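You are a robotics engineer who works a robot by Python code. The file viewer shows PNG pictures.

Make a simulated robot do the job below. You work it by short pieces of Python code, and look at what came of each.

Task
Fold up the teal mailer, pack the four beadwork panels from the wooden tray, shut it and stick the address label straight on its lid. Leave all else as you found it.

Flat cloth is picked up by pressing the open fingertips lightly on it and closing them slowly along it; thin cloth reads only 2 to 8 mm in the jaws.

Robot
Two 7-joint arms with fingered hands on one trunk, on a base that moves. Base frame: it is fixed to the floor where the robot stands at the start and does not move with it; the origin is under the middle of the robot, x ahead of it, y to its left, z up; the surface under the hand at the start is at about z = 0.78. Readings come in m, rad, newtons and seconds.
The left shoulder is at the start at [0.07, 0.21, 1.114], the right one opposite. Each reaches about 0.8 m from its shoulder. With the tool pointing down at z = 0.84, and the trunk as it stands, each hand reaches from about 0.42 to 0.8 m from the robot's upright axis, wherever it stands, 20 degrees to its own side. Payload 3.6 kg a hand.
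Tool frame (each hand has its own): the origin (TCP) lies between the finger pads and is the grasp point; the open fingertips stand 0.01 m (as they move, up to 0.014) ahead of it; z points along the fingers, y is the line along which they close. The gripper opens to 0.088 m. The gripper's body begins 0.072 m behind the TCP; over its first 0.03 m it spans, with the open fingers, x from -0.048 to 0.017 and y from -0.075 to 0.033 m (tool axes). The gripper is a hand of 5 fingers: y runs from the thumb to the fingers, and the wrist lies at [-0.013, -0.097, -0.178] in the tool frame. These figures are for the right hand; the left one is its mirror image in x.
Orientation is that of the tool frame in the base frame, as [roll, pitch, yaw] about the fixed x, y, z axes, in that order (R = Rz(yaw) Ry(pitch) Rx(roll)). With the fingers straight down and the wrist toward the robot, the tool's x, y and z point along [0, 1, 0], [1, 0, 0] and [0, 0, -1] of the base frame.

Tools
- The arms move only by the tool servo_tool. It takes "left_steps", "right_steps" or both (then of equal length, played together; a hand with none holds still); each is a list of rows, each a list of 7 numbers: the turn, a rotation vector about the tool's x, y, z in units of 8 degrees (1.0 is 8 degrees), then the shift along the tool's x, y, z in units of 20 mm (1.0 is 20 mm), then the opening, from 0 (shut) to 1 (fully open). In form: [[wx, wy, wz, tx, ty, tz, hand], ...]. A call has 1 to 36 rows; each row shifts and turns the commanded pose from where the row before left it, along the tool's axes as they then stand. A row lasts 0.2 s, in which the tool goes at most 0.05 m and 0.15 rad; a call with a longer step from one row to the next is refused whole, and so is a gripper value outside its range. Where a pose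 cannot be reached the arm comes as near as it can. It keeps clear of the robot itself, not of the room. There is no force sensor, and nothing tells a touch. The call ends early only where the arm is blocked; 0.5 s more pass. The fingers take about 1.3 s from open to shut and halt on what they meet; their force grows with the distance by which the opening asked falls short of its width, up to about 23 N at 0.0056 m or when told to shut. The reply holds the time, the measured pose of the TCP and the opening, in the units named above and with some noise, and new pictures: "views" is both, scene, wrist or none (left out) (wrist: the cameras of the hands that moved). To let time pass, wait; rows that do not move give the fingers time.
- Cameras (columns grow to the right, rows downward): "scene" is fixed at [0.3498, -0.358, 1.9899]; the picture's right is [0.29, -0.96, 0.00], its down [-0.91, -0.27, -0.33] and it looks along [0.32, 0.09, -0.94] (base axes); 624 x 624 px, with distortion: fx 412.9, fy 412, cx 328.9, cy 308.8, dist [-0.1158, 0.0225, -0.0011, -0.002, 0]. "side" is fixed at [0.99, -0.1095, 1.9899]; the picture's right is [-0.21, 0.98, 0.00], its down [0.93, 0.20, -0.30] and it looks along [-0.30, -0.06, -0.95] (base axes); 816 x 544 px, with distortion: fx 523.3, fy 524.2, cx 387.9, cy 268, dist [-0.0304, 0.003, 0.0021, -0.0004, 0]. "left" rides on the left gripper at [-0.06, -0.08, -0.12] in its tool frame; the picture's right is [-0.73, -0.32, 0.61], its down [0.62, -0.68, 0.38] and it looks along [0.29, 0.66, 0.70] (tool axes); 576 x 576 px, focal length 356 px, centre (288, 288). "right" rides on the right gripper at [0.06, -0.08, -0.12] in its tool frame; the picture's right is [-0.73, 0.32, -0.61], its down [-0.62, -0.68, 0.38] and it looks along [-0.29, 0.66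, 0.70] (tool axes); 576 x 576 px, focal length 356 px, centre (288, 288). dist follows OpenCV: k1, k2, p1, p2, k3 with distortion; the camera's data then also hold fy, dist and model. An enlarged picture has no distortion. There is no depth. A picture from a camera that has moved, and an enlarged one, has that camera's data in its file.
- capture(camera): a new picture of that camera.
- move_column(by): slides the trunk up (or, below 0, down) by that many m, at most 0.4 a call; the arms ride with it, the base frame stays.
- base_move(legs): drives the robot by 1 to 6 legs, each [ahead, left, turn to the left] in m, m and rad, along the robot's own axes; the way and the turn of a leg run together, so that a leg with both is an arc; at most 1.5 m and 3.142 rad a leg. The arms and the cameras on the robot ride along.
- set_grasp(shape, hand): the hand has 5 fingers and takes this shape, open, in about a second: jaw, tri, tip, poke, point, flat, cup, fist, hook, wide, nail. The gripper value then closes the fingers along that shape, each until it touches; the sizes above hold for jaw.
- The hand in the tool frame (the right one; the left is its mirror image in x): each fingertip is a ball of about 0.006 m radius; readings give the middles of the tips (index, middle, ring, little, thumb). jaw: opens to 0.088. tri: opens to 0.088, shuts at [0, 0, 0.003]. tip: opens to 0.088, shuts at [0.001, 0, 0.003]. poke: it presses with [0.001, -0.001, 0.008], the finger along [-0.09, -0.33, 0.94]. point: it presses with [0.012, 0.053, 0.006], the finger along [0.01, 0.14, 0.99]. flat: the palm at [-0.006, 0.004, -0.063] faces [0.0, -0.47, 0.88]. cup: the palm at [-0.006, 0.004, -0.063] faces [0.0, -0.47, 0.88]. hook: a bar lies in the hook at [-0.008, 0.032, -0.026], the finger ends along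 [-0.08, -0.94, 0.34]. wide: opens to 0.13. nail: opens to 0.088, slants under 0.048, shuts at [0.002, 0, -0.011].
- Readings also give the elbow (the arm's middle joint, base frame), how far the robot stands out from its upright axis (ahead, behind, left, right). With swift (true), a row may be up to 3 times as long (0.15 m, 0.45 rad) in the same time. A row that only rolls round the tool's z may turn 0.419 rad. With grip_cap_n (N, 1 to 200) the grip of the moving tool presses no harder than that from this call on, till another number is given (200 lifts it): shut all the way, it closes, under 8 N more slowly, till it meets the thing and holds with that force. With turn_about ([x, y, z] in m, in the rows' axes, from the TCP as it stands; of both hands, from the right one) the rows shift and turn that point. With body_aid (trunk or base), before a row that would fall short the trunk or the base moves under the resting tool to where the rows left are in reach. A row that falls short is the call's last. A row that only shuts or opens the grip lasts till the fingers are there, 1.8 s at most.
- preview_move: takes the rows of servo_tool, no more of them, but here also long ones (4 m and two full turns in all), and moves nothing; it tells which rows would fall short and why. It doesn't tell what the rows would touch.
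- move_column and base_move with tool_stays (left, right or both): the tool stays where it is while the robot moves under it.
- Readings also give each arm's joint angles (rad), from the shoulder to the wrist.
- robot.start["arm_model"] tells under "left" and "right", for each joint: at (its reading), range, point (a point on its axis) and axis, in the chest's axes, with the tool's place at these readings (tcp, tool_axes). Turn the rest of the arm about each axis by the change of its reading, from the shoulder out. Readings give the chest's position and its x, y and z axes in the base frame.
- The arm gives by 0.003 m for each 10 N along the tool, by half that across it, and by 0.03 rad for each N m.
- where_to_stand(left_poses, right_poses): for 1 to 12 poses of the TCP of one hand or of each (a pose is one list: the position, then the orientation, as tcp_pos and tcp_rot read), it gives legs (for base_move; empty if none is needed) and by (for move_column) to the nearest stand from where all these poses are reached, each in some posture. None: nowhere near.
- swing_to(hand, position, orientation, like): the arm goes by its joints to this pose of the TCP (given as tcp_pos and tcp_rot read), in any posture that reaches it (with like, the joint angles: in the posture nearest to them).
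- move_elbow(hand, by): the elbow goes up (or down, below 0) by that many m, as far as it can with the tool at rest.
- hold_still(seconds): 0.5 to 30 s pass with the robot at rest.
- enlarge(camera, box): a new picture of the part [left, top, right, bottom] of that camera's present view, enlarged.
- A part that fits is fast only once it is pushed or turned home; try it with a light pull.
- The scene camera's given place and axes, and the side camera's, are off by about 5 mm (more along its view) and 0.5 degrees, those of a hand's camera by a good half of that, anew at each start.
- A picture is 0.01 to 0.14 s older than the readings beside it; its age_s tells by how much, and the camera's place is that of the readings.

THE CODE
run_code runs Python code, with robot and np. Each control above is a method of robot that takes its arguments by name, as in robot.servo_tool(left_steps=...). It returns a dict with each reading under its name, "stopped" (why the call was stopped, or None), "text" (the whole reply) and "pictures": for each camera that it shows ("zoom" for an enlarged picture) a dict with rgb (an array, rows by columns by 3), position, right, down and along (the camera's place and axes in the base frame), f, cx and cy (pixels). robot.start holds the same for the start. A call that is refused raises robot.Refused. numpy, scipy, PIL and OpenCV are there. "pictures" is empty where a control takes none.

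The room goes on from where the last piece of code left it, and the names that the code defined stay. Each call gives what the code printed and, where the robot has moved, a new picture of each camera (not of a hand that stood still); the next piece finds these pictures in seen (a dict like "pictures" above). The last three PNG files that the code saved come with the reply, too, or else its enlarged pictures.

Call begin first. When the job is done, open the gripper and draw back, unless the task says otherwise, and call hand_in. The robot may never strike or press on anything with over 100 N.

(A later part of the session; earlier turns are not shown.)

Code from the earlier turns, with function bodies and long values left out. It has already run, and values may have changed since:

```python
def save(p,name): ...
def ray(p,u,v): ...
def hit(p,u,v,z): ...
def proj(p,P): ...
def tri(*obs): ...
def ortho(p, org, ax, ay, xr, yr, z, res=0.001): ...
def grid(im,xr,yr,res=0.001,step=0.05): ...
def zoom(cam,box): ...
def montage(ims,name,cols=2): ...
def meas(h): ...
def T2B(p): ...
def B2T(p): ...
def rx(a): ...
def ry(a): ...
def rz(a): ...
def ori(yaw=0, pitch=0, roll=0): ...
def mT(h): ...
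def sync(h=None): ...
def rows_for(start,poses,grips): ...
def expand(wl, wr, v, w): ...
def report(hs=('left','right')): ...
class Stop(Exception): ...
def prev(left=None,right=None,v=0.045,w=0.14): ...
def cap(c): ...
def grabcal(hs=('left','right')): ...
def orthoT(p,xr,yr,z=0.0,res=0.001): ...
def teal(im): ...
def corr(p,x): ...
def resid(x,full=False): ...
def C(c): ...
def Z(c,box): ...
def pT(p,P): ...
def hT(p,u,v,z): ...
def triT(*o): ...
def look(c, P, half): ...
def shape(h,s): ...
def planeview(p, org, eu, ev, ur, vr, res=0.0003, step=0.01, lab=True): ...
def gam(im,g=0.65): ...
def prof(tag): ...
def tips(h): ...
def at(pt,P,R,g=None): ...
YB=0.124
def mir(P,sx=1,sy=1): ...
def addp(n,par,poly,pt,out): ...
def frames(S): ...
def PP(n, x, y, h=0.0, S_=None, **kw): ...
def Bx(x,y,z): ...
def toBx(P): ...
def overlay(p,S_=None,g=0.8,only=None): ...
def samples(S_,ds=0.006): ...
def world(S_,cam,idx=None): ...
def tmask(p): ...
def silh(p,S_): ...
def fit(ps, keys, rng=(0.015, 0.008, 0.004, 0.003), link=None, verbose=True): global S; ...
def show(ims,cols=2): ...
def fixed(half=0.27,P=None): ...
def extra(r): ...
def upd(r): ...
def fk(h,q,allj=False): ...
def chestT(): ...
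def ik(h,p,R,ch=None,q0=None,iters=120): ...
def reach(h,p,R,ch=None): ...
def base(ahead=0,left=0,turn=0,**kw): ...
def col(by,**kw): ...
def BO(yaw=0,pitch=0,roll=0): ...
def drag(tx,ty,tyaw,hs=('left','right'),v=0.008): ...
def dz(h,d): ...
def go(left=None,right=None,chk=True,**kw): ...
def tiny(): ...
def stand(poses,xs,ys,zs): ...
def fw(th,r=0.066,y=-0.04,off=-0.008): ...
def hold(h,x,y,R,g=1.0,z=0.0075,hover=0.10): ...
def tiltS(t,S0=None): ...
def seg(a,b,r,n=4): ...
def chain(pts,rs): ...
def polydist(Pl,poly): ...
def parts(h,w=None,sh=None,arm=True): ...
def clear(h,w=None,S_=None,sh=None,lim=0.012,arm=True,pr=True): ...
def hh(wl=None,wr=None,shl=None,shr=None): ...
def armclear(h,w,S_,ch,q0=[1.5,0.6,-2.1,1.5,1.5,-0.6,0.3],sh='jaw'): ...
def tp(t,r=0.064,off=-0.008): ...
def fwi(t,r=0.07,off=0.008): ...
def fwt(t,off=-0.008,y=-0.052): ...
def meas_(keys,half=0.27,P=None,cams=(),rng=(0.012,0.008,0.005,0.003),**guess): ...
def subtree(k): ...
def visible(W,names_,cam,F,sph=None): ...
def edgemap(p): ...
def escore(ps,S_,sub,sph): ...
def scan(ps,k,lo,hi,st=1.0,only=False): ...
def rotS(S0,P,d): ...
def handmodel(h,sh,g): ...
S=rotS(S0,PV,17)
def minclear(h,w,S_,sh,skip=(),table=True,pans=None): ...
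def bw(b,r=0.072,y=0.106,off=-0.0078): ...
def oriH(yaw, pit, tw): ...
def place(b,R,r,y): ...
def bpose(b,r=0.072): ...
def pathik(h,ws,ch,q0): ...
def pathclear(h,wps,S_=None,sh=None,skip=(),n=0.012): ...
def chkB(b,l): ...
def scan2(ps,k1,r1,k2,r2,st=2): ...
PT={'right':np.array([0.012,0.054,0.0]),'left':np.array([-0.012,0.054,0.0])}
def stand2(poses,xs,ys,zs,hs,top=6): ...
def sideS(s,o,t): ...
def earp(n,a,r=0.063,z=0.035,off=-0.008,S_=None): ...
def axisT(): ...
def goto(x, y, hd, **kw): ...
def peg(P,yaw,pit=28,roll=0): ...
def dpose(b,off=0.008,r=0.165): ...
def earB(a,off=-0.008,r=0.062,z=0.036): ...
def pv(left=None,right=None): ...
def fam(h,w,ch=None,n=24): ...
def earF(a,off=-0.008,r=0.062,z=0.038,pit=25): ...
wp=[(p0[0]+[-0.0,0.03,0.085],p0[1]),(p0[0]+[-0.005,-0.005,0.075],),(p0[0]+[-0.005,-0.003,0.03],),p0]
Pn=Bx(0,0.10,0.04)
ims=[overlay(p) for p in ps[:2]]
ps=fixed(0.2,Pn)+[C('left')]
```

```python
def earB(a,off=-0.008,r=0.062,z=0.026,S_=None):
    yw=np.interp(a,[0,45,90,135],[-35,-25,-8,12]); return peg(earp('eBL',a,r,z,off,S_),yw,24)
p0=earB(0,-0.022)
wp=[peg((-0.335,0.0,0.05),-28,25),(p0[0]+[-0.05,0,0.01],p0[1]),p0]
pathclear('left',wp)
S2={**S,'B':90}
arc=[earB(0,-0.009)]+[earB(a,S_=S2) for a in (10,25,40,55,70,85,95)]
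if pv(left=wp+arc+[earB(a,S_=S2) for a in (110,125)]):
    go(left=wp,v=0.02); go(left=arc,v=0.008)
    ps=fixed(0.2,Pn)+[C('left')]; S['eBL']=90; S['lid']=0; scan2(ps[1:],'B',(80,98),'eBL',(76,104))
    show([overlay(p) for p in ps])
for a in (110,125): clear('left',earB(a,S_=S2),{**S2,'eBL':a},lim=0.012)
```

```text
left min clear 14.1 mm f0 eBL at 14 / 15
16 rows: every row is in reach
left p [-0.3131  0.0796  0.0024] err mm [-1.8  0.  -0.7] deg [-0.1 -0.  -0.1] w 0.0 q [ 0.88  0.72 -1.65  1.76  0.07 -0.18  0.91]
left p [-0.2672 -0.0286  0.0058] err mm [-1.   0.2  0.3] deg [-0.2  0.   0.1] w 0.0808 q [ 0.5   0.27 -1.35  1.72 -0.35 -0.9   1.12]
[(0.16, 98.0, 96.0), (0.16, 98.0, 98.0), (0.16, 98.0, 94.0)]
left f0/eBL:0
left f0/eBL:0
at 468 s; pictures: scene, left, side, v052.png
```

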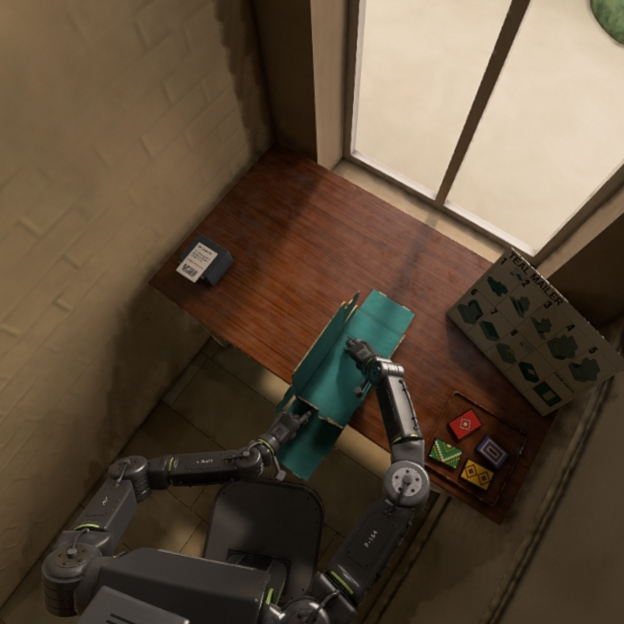

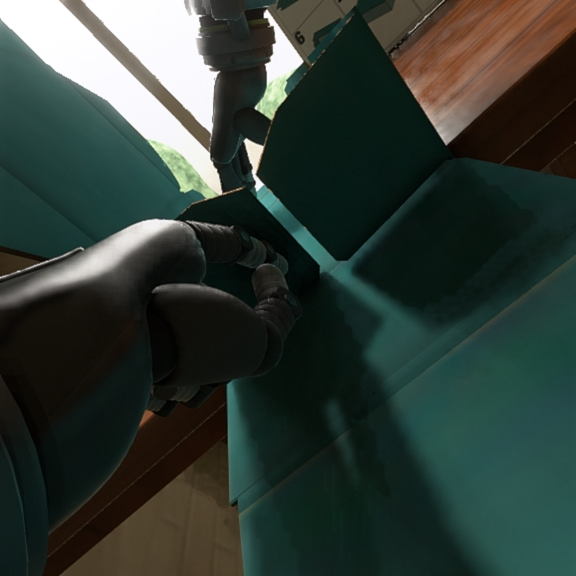

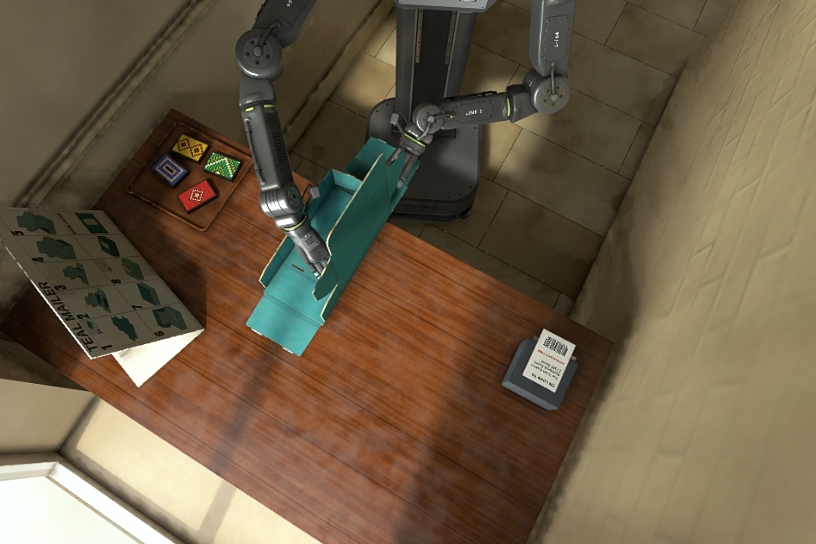

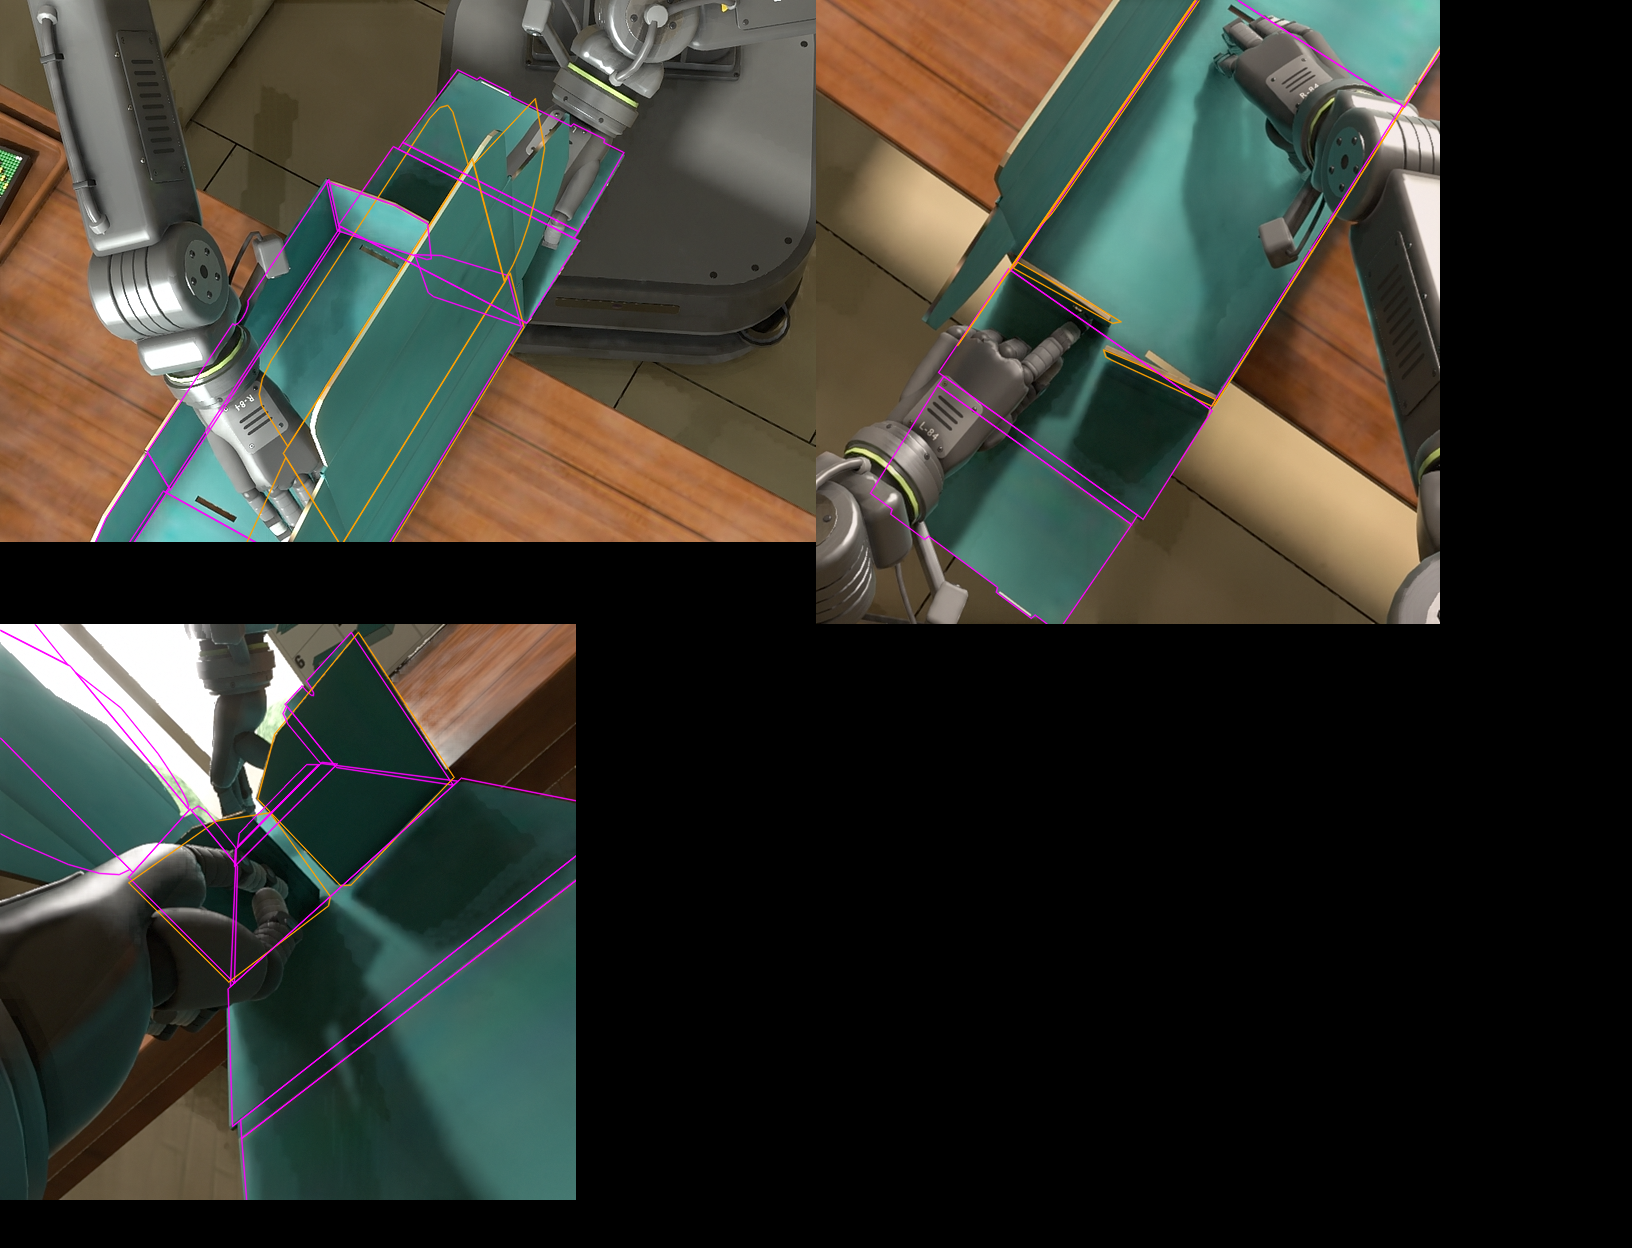

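```python
S['B']=91; S2={**S}
go(left=[earB(a,S_=S2,z=0.03) for a in (108,118,125)],v=0.008)
p1=C('scene'); 
go(left=[earB(a,S_=S2,z=0.032,off=o) for a,o in ((110,-0.008),(90,-0.012))]+[peg((-0.285,-0.05,0.045),-12,25),peg((-0.33,-0.03,0.06),-25,25)],v=0.012)
ps=fixed(0.2,Pn)+[C('left')]; scan([ps[0],ps[2]],'B',84,95,0.5); scan(ps,'eBL',60,110); scan(ps,'eFL',60,110)
show([overlay(p) for p in ps])
```

```text
left p [-0.2394 -0.0342  0.009 ] err mm [-2.1 -0.4  0.4] deg [-0.3  0.1 -0.1] w 0.0004 q [ 0.46  0.1  -1.28  1.58 -0.48 -1.07  1.2 ]
left p [-0.3708  0.001   0.0363] err mm [-1.5 -0.5 -0.9] deg [-0.1  0.2 -0.1] w 0.0806 q [ 0.55  0.68 -1.46  2.12 -0.2  -0.67  0.98]
B=90.5(0.23/0.13) eBL=83.0(0.26/0.17) eFL=80.0(0.33/0.20)
at 473 s; pictures: scene, left, side, v053.png
```

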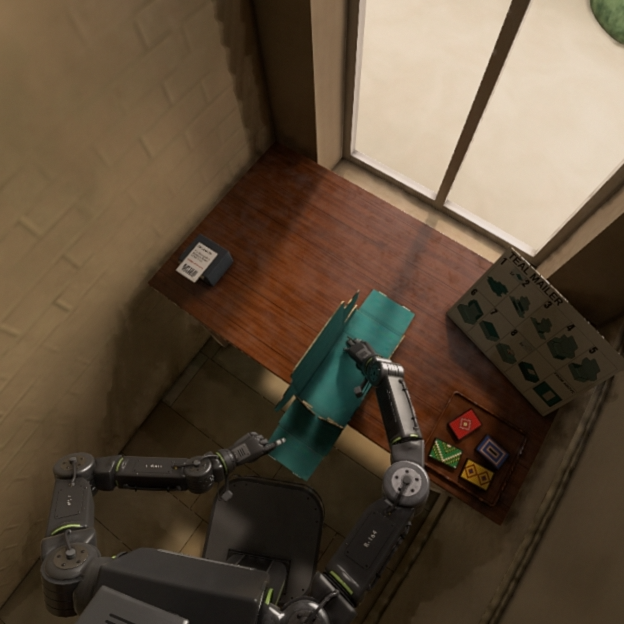

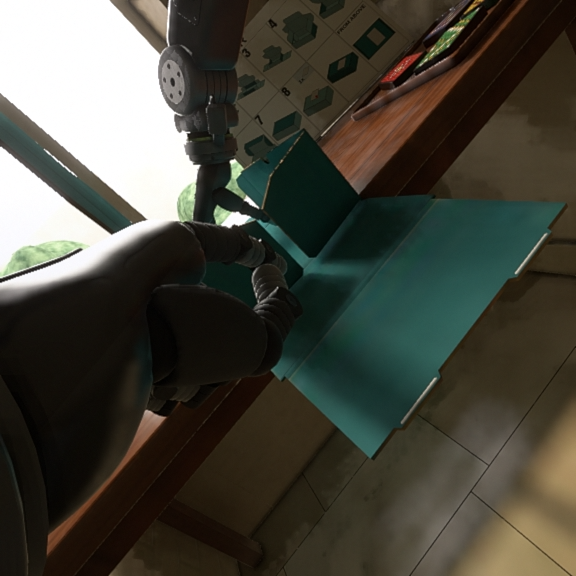

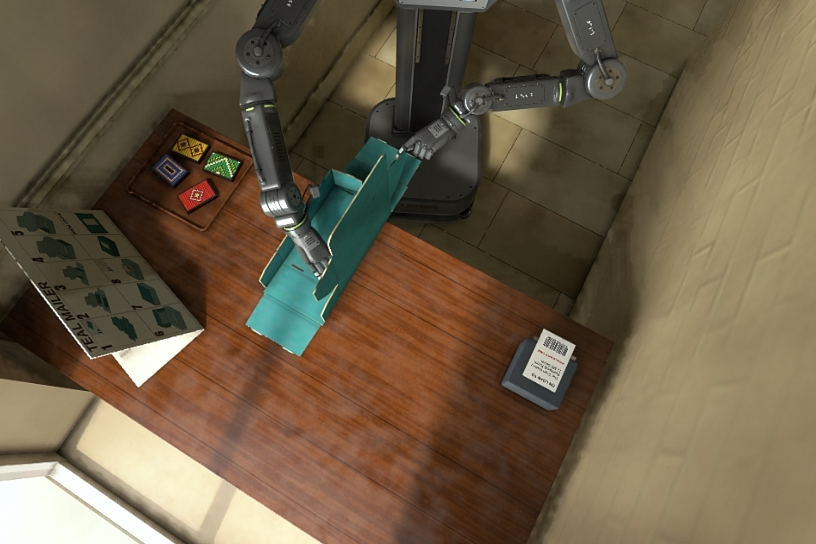

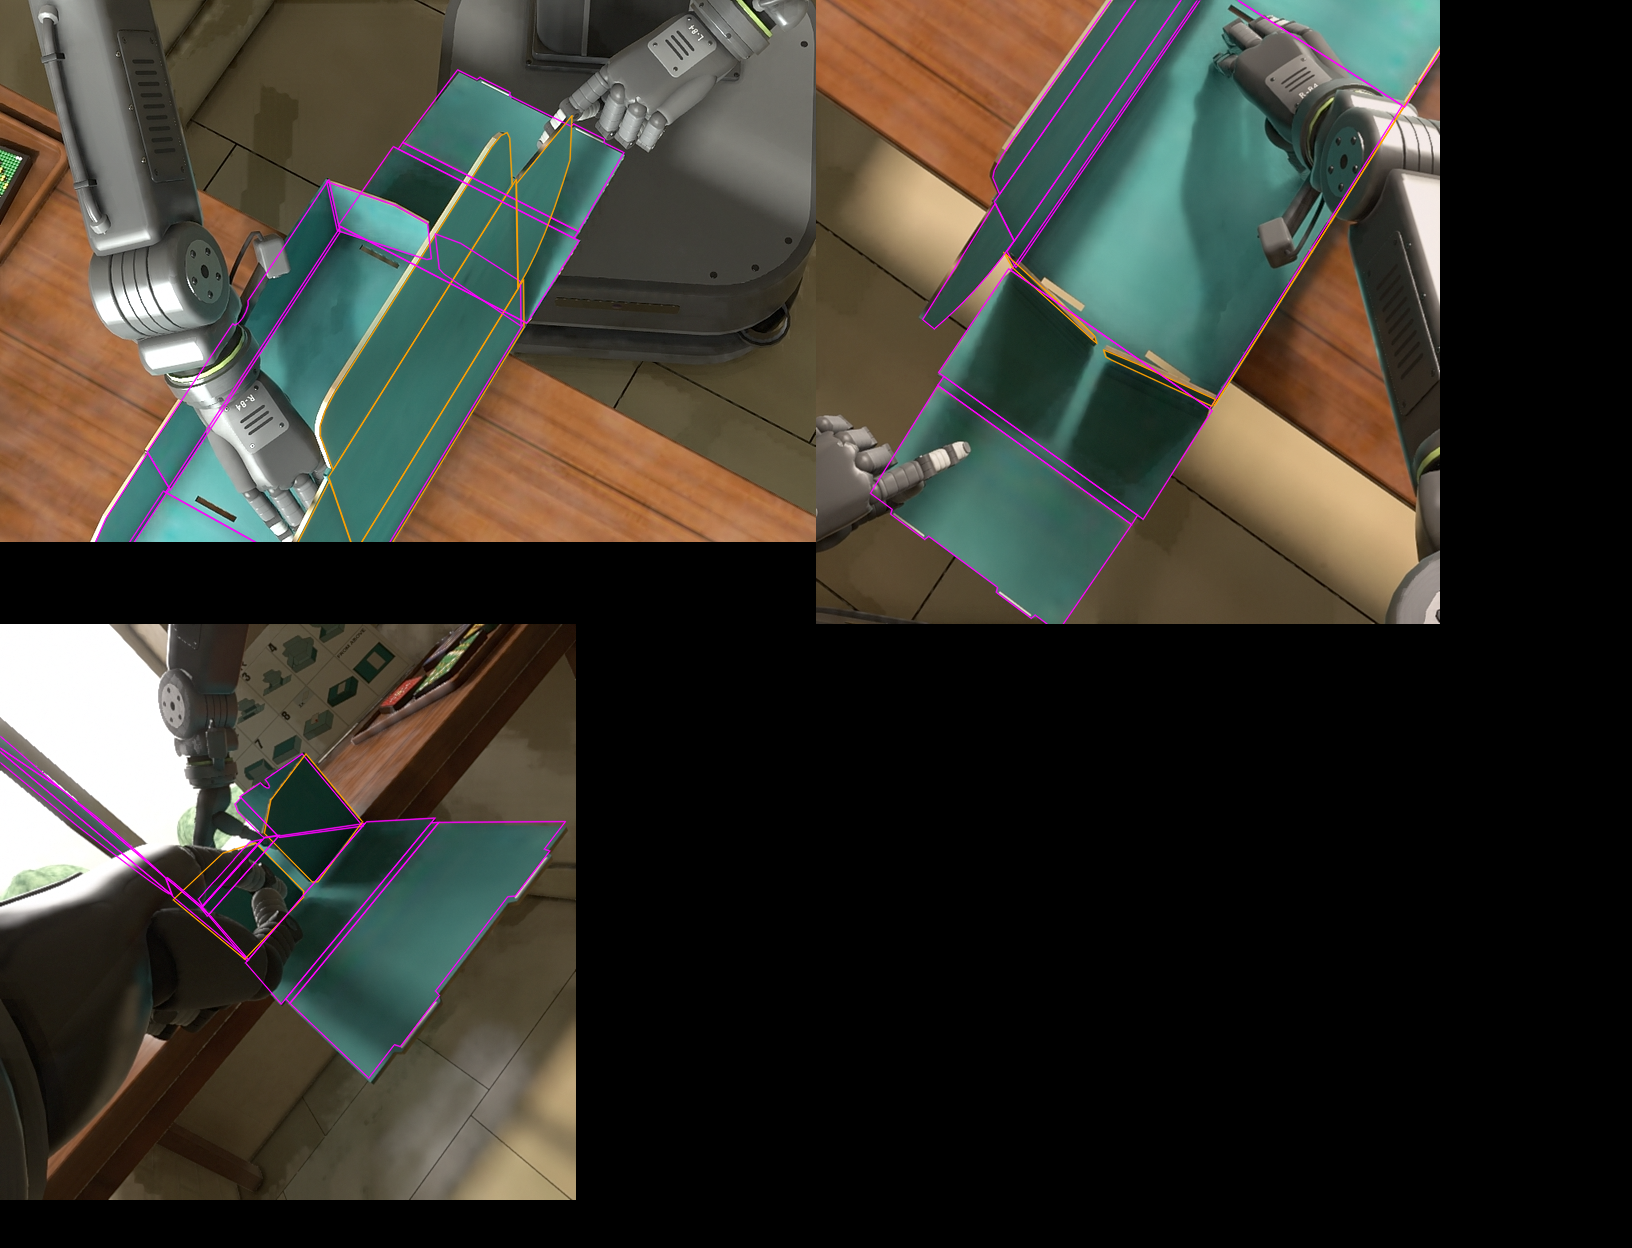

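```python
def dpose(b,off=0.008,r=0.170):
    return peg(PP('dL',0.26,r,off,S_={**S,'B':b,'lid':0}),-8,30)
def fpose(f,off=0.008):
    return peg(PP('F',-0.152,0.085,off,S_={**S,'F':f}),-30,12)
p0=dpose(90.5,0.028)
wp=[(p0[0]+[-0.05,0,-0.04],p0[1]),(p0[0]+[-0.03,0,0],),p0]
pathclear('left',wp)
for b in (90,79): clear('left',dpose(b),{**S,'B':b},lim=0.012)
q0=fpose(90,0.025)
wq=[(q0[0]+[-0.03,0.03,0.06],q0[1]),(q0[0]+[0,0,0.04],),q0]
for w in (q0,fpose(90),fpose(79)): hh(w,None)
clear('left',q0,lim=0.02); clear('left',fpose(79),{**S,'F':79},lim=0.02)
pv(left=wp+[dpose(79),p0]+wq+[fpose(79)])
tiny()
```

```text
left min clear 10.8 mm f1 dL at 14 / 14
left f0/dL:-5 th/dL:5
left f0/dL:-1 th/dL:6
hands [(50, 'f0', 'cam'), (65, 'f1', 'cam'), (68, 'f2', 'cam')]
hands [(49, 'f0', 'cam'), (59, 'f1', 'cam'), (59, 'f2', 'cam')]
hands [(51, 'f0', 'cam'), (54, 'f2', 'cam'), (54, 'palm', 'cam')]
left wrist/dL:5 f1/eFL:8 th/eFL:13 f2/eBL:15 f3/eBL:15 f1/eBL:16 f0/F:17 f2/eFL:20
left f1/eFL:-3 f0/F:0 f2/eFL:7 th/eFL:9 th/F:13 f3/eFL:17
17 rows: every row is in reach
at 473 s; pictures: scene, side, t054.png
```

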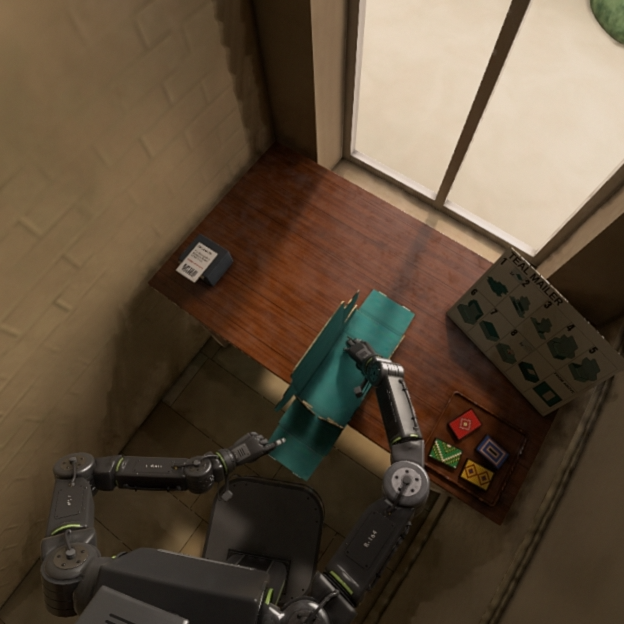

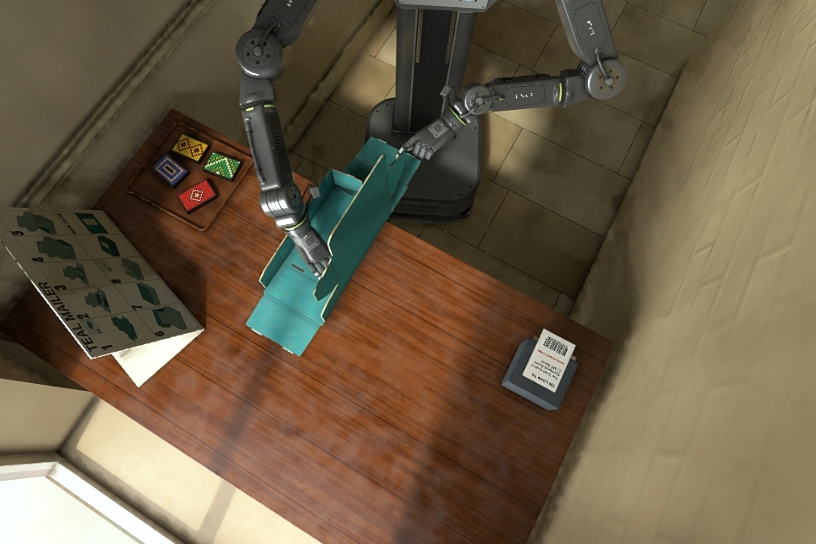

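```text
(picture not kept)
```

```python
def fpose(f,off=0.008):
    return peg(PP('F',-0.157,0.078,off,S_={**S,'F':f}),-25,4)
q0=fpose(90,0.025)
clear('left',q0,{**S,'B':86},lim=0.015); clear('left',fpose(79),{**S,'F':79,'B':86},lim=0.015); hh(fpose(79),None)
go(left=wp,v=0.02); go(left=[dpose(90.5,0.015),dpose(85),dpose(80)],v=0.008); go(left=[dpose(88),p0],v=0.012)
ps=fixed(0.25,Bx(0.03,0.05,0.1))+[C('left')]; scan([ps[1],ps[2]],'B',80,93,0.5)
wq=[(p0[0]+[-0.01,-0.04,0],),(q0[0]+[-0.02,0.0,0.055],q0[1]),(q0[0]+[0,0,0.03],),q0]
pathclear('left',wq); pv(left=wq+[fpose(79)])
show([overlay(p) for p in ps])
```

```text
left 
left f0/F:0 f1/eFL:6 th/F:13
hands [(40, 'f0', 'cam'), (42, 'f2', 'cam'), (42, 'palm', 'cam')]
left p [-0.3105  0.0046  0.1514] err mm [-0.5 -1.  -1.3] deg [-0.3  0.1 -0.2] w 0.0806 q [ 0.61  0.49 -1.27  2.27 -0.16 -1.15  0.98]
left p [-0.3114  0.0596  0.1504] err mm [-1.5  1.3 -1.3] deg [-0.3  0.1 -0.2] w 0.0806 q [ 0.63  0.66 -1.22  2.28 -0.08 -1.01  1.  ]
left p [-0.3112  0.0062  0.1522] err mm [-1.3  0.5 -0.5] deg [-0.3  0.1 -0.2] w 0.0806 q [ 0.62  0.49 -1.28  2.27 -0.16 -1.16  1.  ]
B=84.5(0.25/0.15) left min clear 12.9 mm f3 dL at 1 / 19
8 rows: every row is in reach
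at 479 s; pictures: scene, left, side, v055.png
```

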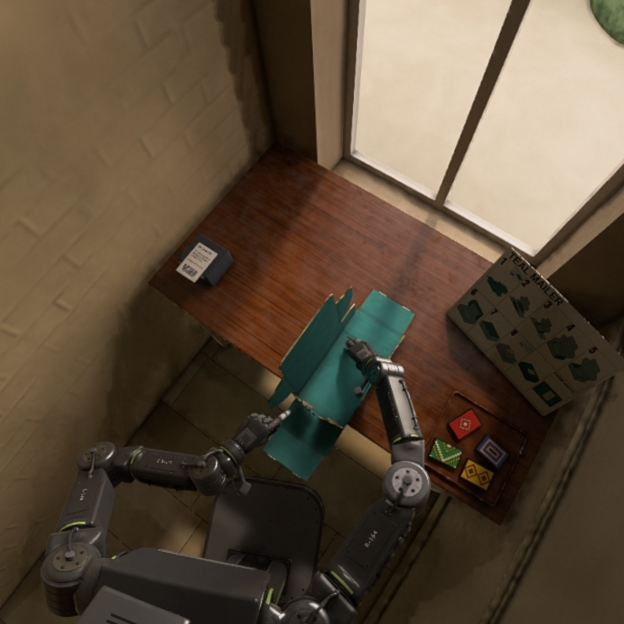

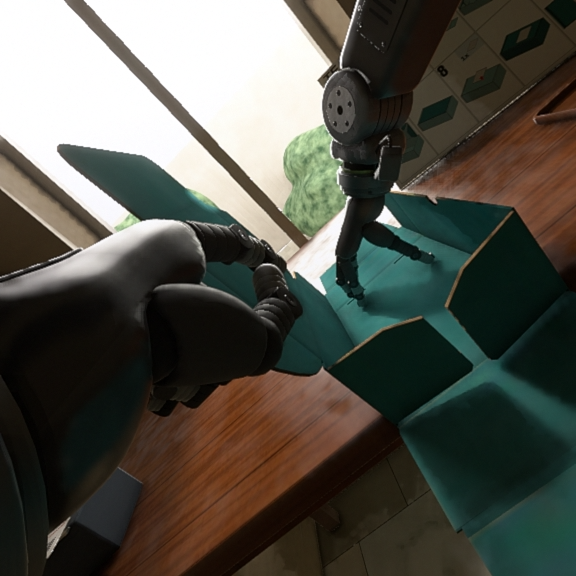

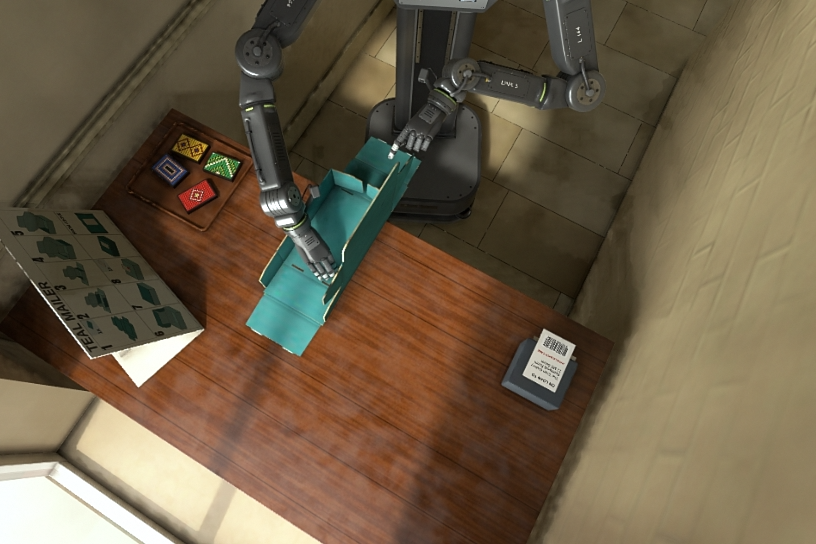

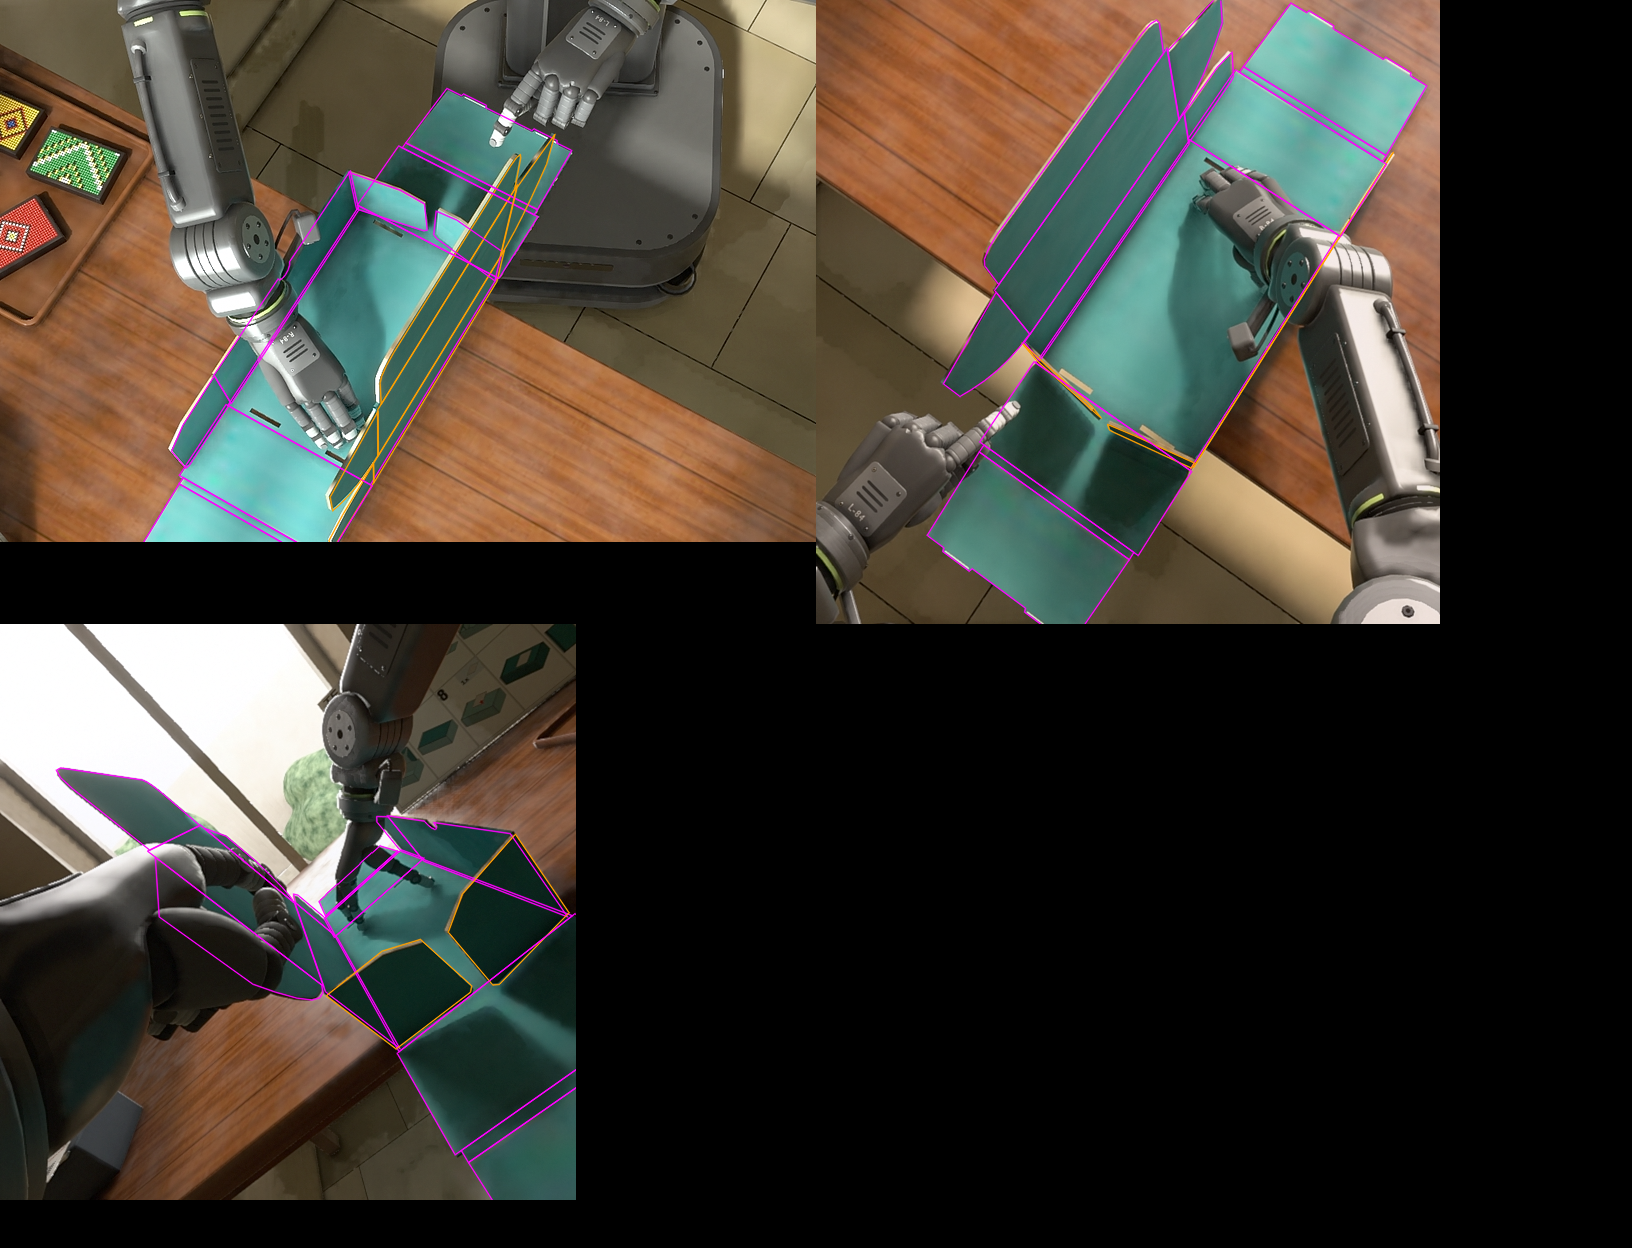

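```python
go(left=wq,v=0.02); sync('left'); go(left=[q0,fpose(90,0.012),fpose(81)],v=0.005); print(toBx(tips('left')[0]))
go(left=[q0,(q0[0]+[0,0,0.03],),(q0[0]+[-0.05,0.02,0.06],)],v=0.015)
ps=fixed(0.22,Bx(0.0,0.05,0.05))+[C('left')]; scan([ps[0],ps[2]],'F',80,93,0.5)
show([overlay(p) for p in ps])
```

```text
left p [-0.2181 -0.0884  0.0714] err mm [-1.  -0.8 -1.8] deg [-0.2  0.1 -0. ] w 0.0806 q [ 0.91  0.03 -1.36  1.5   0.54 -1.04  0.56]
left p [-0.2167 -0.1177  0.0739] err mm [ 0.5 -1.2  0.3] deg [ 0.1 -0.1  0.2] w 0.0806 q [ 0.97 -0.04 -1.44  1.46  0.53 -1.03  0.66]
[-0.0843  0.0802  0.0769]
left p [-0.2677 -0.0672  0.1349] err mm [-0.5  0.4  1.7] deg [-0.  -0.3  0. ] w 0.0 q [ 1.04  0.19 -1.4   1.85  0.61 -1.21  0.74]
F=86.5(0.36/0.27)
at 487 s; pictures: scene, left, side, v056.png
```

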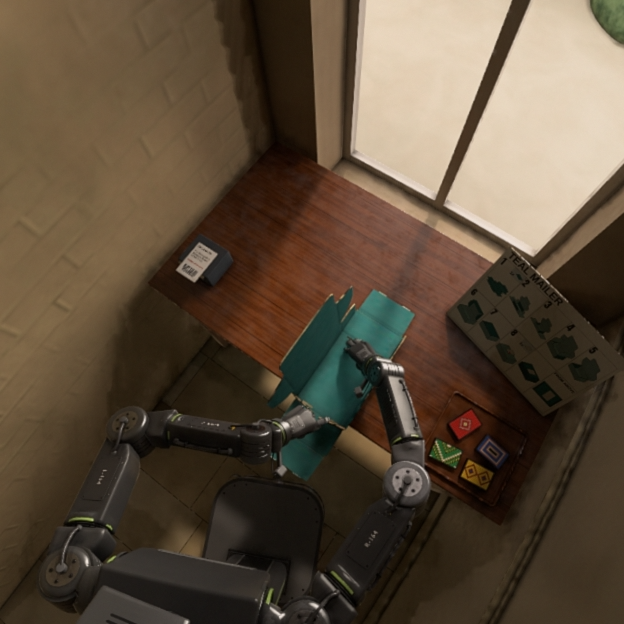

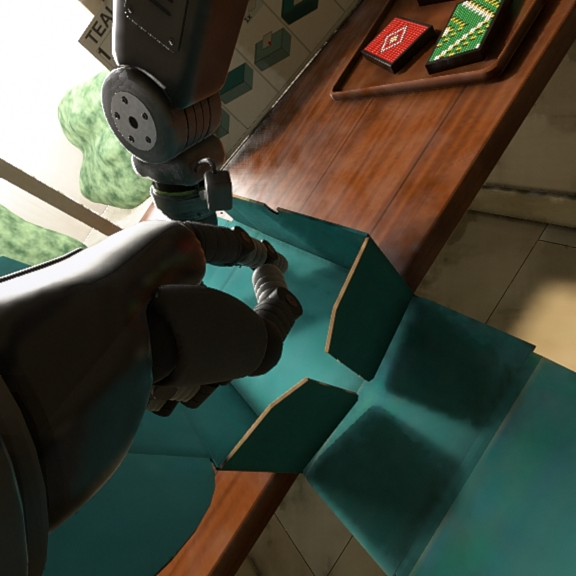

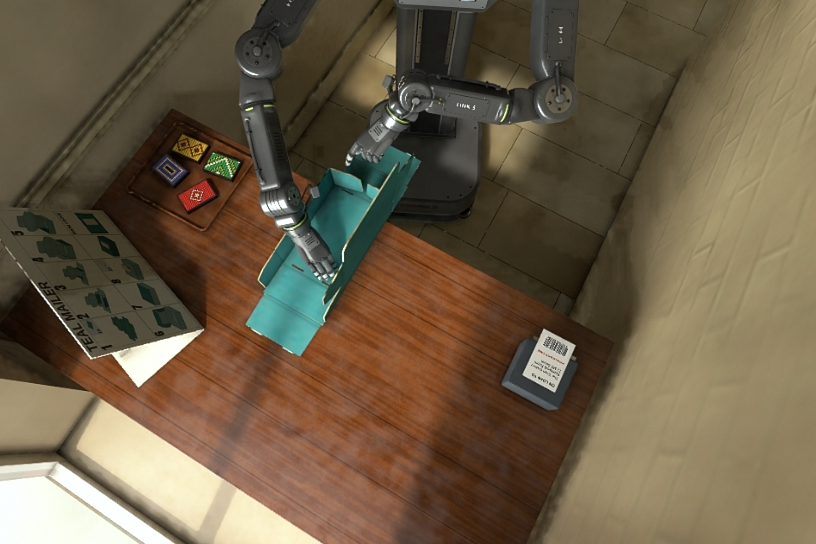

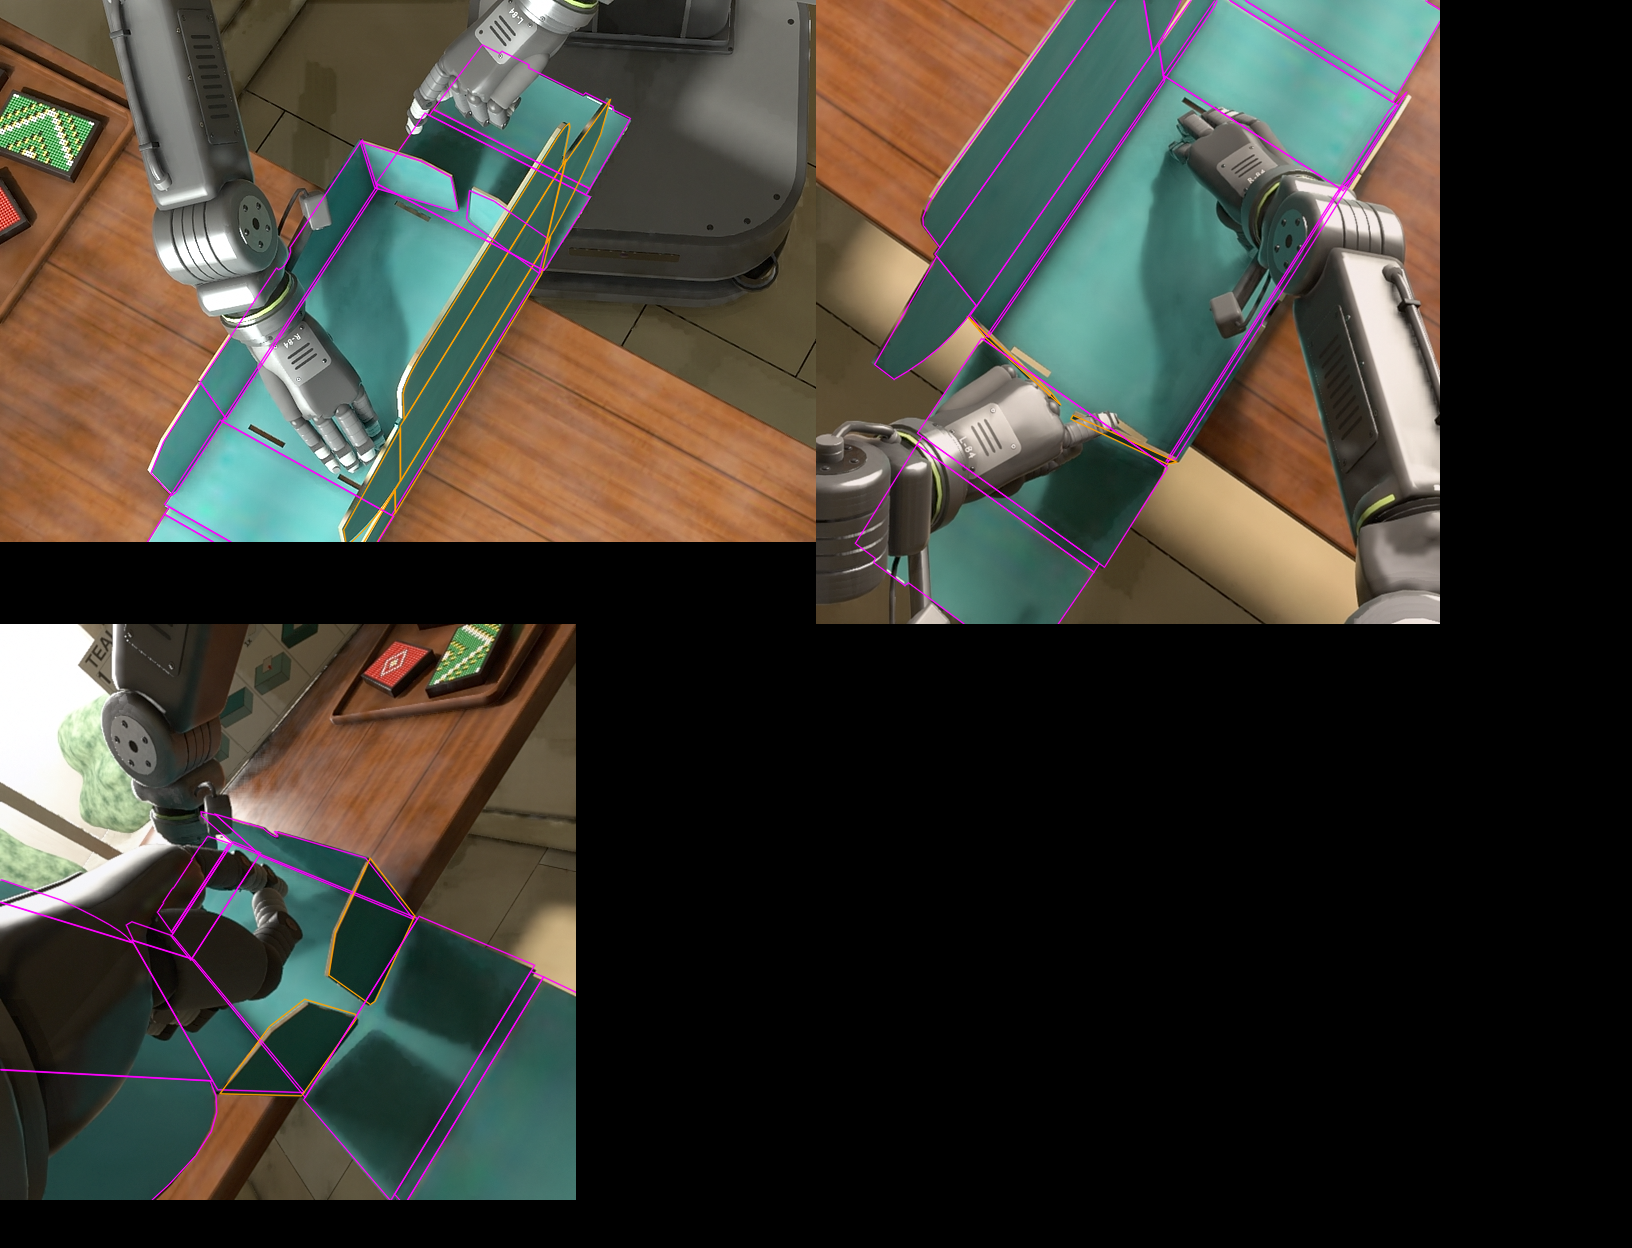

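```python
S.update(F=86,B=85)
def wingS(o): return {**S,'oL':o,'eFL':max(80,o),'eBL':max(83,o)}
def wpeg(o,R,x=0.06,r=0.062,off=-0.008): return at(PT['left'],PP('oL',x,YB+r,off,S_=wingS(o)),R,1.0)
res=[]
for yw in (-45,-30,-15,0):
  for pit in (0,15,30):
    for ro in (-85,-70,-55):
        R=ori(yw,pit,ro); cs=[];ms=[]
        for o in (-4,30,60,90):
            w=wpeg(o,R); c=minclear('left',w,wingS(o),'point',skip=[('f0','oL')]); c0=minclear('left',w,wingS(o),'point',pans=['oL'],table=False)
            cs.append((round(c[0]*1000),str(c[1]),c[2],round(c0[0]*1000)))
        if min(c[0] for c in cs)>3:
            for o in (-4,90): r=reach('left',*wpeg(o,R)[:2]); ms.append(round(r[2],2) if r[1]<0.002 else -1)
            print(yw,pit,ro,cs,ms)
```

```text
at 487 s; pictures: none, as the robot has not moved
```

```python
for yw,pit,ro in ((-15,0,-85),(-30,15,-85),(-45,15,-70),(-45,30,-85),(-70,60,0),(-75,50,-30)):
    R=ori(yw,pit,ro); print(yw,pit,ro,'finger',np.round(R@[-0.01,0.14,0.99],2))
    for o in (-4,30,60,90): clear('left',wpeg(o,R),wingS(o),lim=0.008,arm=False)
M=handmodel('left','point',1.0); print({k:np.round(v[[0,-1]],3).tolist() for k,v in M.items()})
```

```text
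-15 0 -85 finger [-0.12 -0.99 -0.08]
left th/oL:-5 f0/oL:-1 th/bL:1 th/iL:7
left f0/oL:-2 th/oL:4 th/bL:6
left f0/oL:-3
left f0/oL:-4 f0/B:0 f0/eBL:0
-30 15 -85 finger [-0.12 -0.99 -0.07]
left th/oL:-4 f0/oL:-1 th/bL:1 th/iL:7
left f0/oL:-2 th/oL:4 th/bL:7
left f0/oL:-3
left f0/oL:-4 f0/B:0 f0/eBL:0
-45 15 -70 finger [-0.34 -0.89 -0.31]
left f0/oL:-6 th/oL:-5 th/bL:7
left f0/oL:-8 th/oL:-1 th/bL:6
left f0/oL:-8 th/oL:4
left f0/oL:-8 f0/B:-6 f0/eBL:-6 f0/bL:7 f0/dL:8 f0/lid:8
-45 30 -85 finger [-0.12 -0.99 -0.06]
left th/oL:-4 f0/oL:0 th/bL:1 th/iL:7
left f0/oL:-2 th/oL:5 th/bL:8
left f0/oL:-3
left f0/oL:-4 f0/B:0 f0/eBL:0
-70 60 0 finger [ 0.31 -0.87 -0.37]
left f0/oL:-8 f0/bL:7 th/oL:7
left f0/oL:-5 f0/bL:3
left f0/oL:-1 f0/bL:5
left f0/oL:0 f0/eBL:4
-75 50 -30 finger [-0.04 -0.89 -0.45]
left f0/oL:-8 th/oL:1 th/bL:7
left f0/oL:-8 th/oL:6
left f0/oL:-7 f0/bL:5
left f0/oL:-3 f0/B:1 f0/eBL:1 f0/bL:4 f0/dL:4
{'palm': [[-0.005, 0.018, -0.07, 0.012], [0.025, -0.035, -0.092, 0.022]], 'wrist': [[0.013, -0.058, -0.125, 0.033], [0.013, -0.097, -0.178, 0.042]], 'cam': [[-0.063, -0.087, -0.127, 0.021], [-0.04, -0.088, -0.145, 0.012]], 'f0': [[-0.006, 0.03, -0.06, 0.008], [-0.012, 0.054, 0.0, 0.006]], 'f1': [[0.009, 0.026, -0.057, 0.008], [0.009, -0.005, -0.042, 0.006]], 'f2': [[0.023, 0.023, -0.058, 0.008], [0.023, -0.005, -0.046, 0.006]], 'f3': [[0.036, 0.02, -0.061, 0.008], [0.036, -0.005, -0.05, 0.006]], 'th': [[-0.01, -0.014, -0.075, 0.012], [-0.014, 0.034, -0.02, 0.006]]}
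at 487 s; pictures: none, as the robot has not moved
```

```python
for yw in (-15,-5,5):
  for ro in (-80,-90):
    for th in (-20,-35,-50):
        R=ry(th)@ori(yw,0,ro); cs=[];ms=[]
        for o in (-4,30,60,90):
            w=wpeg(o,R); c=minclear('left',w,wingS(o),'point',skip=[('f0','oL')]); c0=minclear('left',w,wingS(o),'point',pans=['oL'],table=False)
            cs.append('%d %s/%s (%d)'%(round(c[0]*1000),str(c[1]),c[2],round(c0[0]*1000)))
        for o in (-4,90): r=reach('left',*wpeg(o,R)[:2]); ms.append(round(float(r[2]),2) if r[1]<0.002 else -1)
        print(yw,ro,th,cs,ms,np.round(r[3],2))
```

```text
-15 -80 -20 ['-1 th/oL (-3)', '7 th/oL (-4)', '11 f0/bL (-4)', '1 f0/eBL (-3)'] [0.21, 0.21] [-0.59  0.19  0.16]
-15 -80 -35 ['3 th/oL (-4)', '11 th/oL (-4)', '10 f0/bL (-3)', '1 f0/eBL (-2)'] [-1, 0.1] [-0.53  0.19  0.2 ]
-15 -80 -50 ['7 th/oL (-4)', '11 f0/bL (-4)', '10 f0/bL (-3)', '2 f0/eBL (-1)'] [-1, -1] [-0.53  0.17  0.2 ]
-15 -90 -20 ['2 th/oL (0)', '10 th/oL (-2)', '14 th/oL (-3)', '0 f0/eBL (-4)'] [-1, -1] [-0.53  0.16  0.2 ]
-15 -90 -35 ['6 th/oL (-1)', '12 th/oL (-3)', '13 f0/bL (-4)', '0 f0/eBL (-4)'] [-1, -1] [-0.51  0.14  0.22]
-15 -90 -50 ['9 th/oL (-2)', '14 th/oL (-3)', '10 f3/oL (-4)', '0 f0/eBL (-3)'] [-1, -1] [-0.55  0.17  0.18]
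-5 -80 -20 ['-1 th/oL (-2)', '10 th/oL (-2)', '12 f0/bL (-1)', '3 f0/eBL (0)'] [0.37, 0.34] [-0.63  0.17  0.14]
-5 -80 -35 ['5 th/oL (-2)', '11 f0/bL (-2)', '12 f0/bL (-1)', '4 f0/eBL (0)'] [-1, 0.24] [-0.56  0.2   0.19]
-5 -80 -50 ['9 th/oL (-2)', '12 f0/bL (-1)', '12 f0/bL (0)', '4 f0/eBL (0)'] [-1, -1] [-0.55  0.17  0.19]
-5 -90 -20 ['3 th/oL (0)', '13 th/oL (0)', '14 f0/bL (-1)', '2 f0/eBL (-1)'] [-1, 0.27] [-0.56  0.21  0.19]
-5 -90 -35 ['8 th/oL (0)', '14 f0/bL (0)', '14 f0/bL (-1)', '2 f0/eBL (-1)'] [-1, -1] [-0.55  0.14  0.18]
-5 -90 -50 ['12 th/oL (0)', '14 f0/bL (-1)', '11 f3/oL (-1)', '-1 f2/oL (-2)'] [-1, -1] [-0.55  0.17  0.19]
5 -80 -20 ['1 th/bL (-2)', '10 f0/bL (0)', '12 f0/bL (0)', '4 f0/eBL (0)'] [0.46, 0.65] [-0.59  0.26  0.19]
5 -80 -35 ['6 th/bL (-1)', '12 f0/bL (0)', '13 f0/bL (0)', '4 f0/eBL (0)'] [-1, 0.31] [-0.58  0.2   0.17]
5 -80 -50 ['10 f0/bL (0)', '12 f0/bL (0)', '14 f0/bL (0)', '2 f2/oL (0)'] [-1, -1] [-0.55  0.15  0.17]
5 -90 -20 ['4 th/bL (0)', '14 f0/bL (0)', '14 f0/bL (0)', '4 f0/eBL (0)'] [0.11, 0.41] [-0.58  0.22  0.18]
5 -90 -35 ['9 th/oL (0)', '14 f0/bL (0)', '14 f0/bL (0)', '0 f3/oL (0)'] [-1, -1] [-0.56  0.16  0.17]
5 -90 -50 ['14 f0/bL (0)', '14 f0/bL (0)', '14 f3/oL (0)', '-6 f2/oL (-6)'] [-1, -1] [-0.55  0.15  0.18]
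at 487 s; pictures: none, as the robot has not moved
```

```python
RW=ry(-16)@ori(5,0,-80)
w0=wpeg(-4,RW,off=-0.024); w00=wpeg(-4,RW,x=0.115,off=-0.024)
wp=[peg((-0.30,-0.05,0.14),-30,15),peg((-0.325,0.03,0.12),-35,22),at(PT['left'],(-0.31,0.09,0.07),ori(-20,10,-45),1.0),at(PT['left'],(-0.29,0.075,0.0),RW,1.0),w00,w0]
pathclear('left',wp)
arc=[wpeg(o,RW) for o in (-4,10,25,40,55,70,80,88)]
pv(left=wp+arc)
for o in (-4,30,60,88): clear('left',wpeg(o,RW),wingS(o),lim=0.012)
tiny()
```

```text
left min clear 14.2 mm f0 oL at 45 / 45
27 rows: every row is in reach
left f0/oL:-2 th/bL:-1 th/oL:-1 th/iL:0 f0/bL:8
left f0/oL:0 f0/bL:10 th/bL:12 th/oL:12
left f0/oL:0
left f0/oL:0 f0/eBL:5 f0/B:11
at 487 s; pictures: scene, side, t057.png
```

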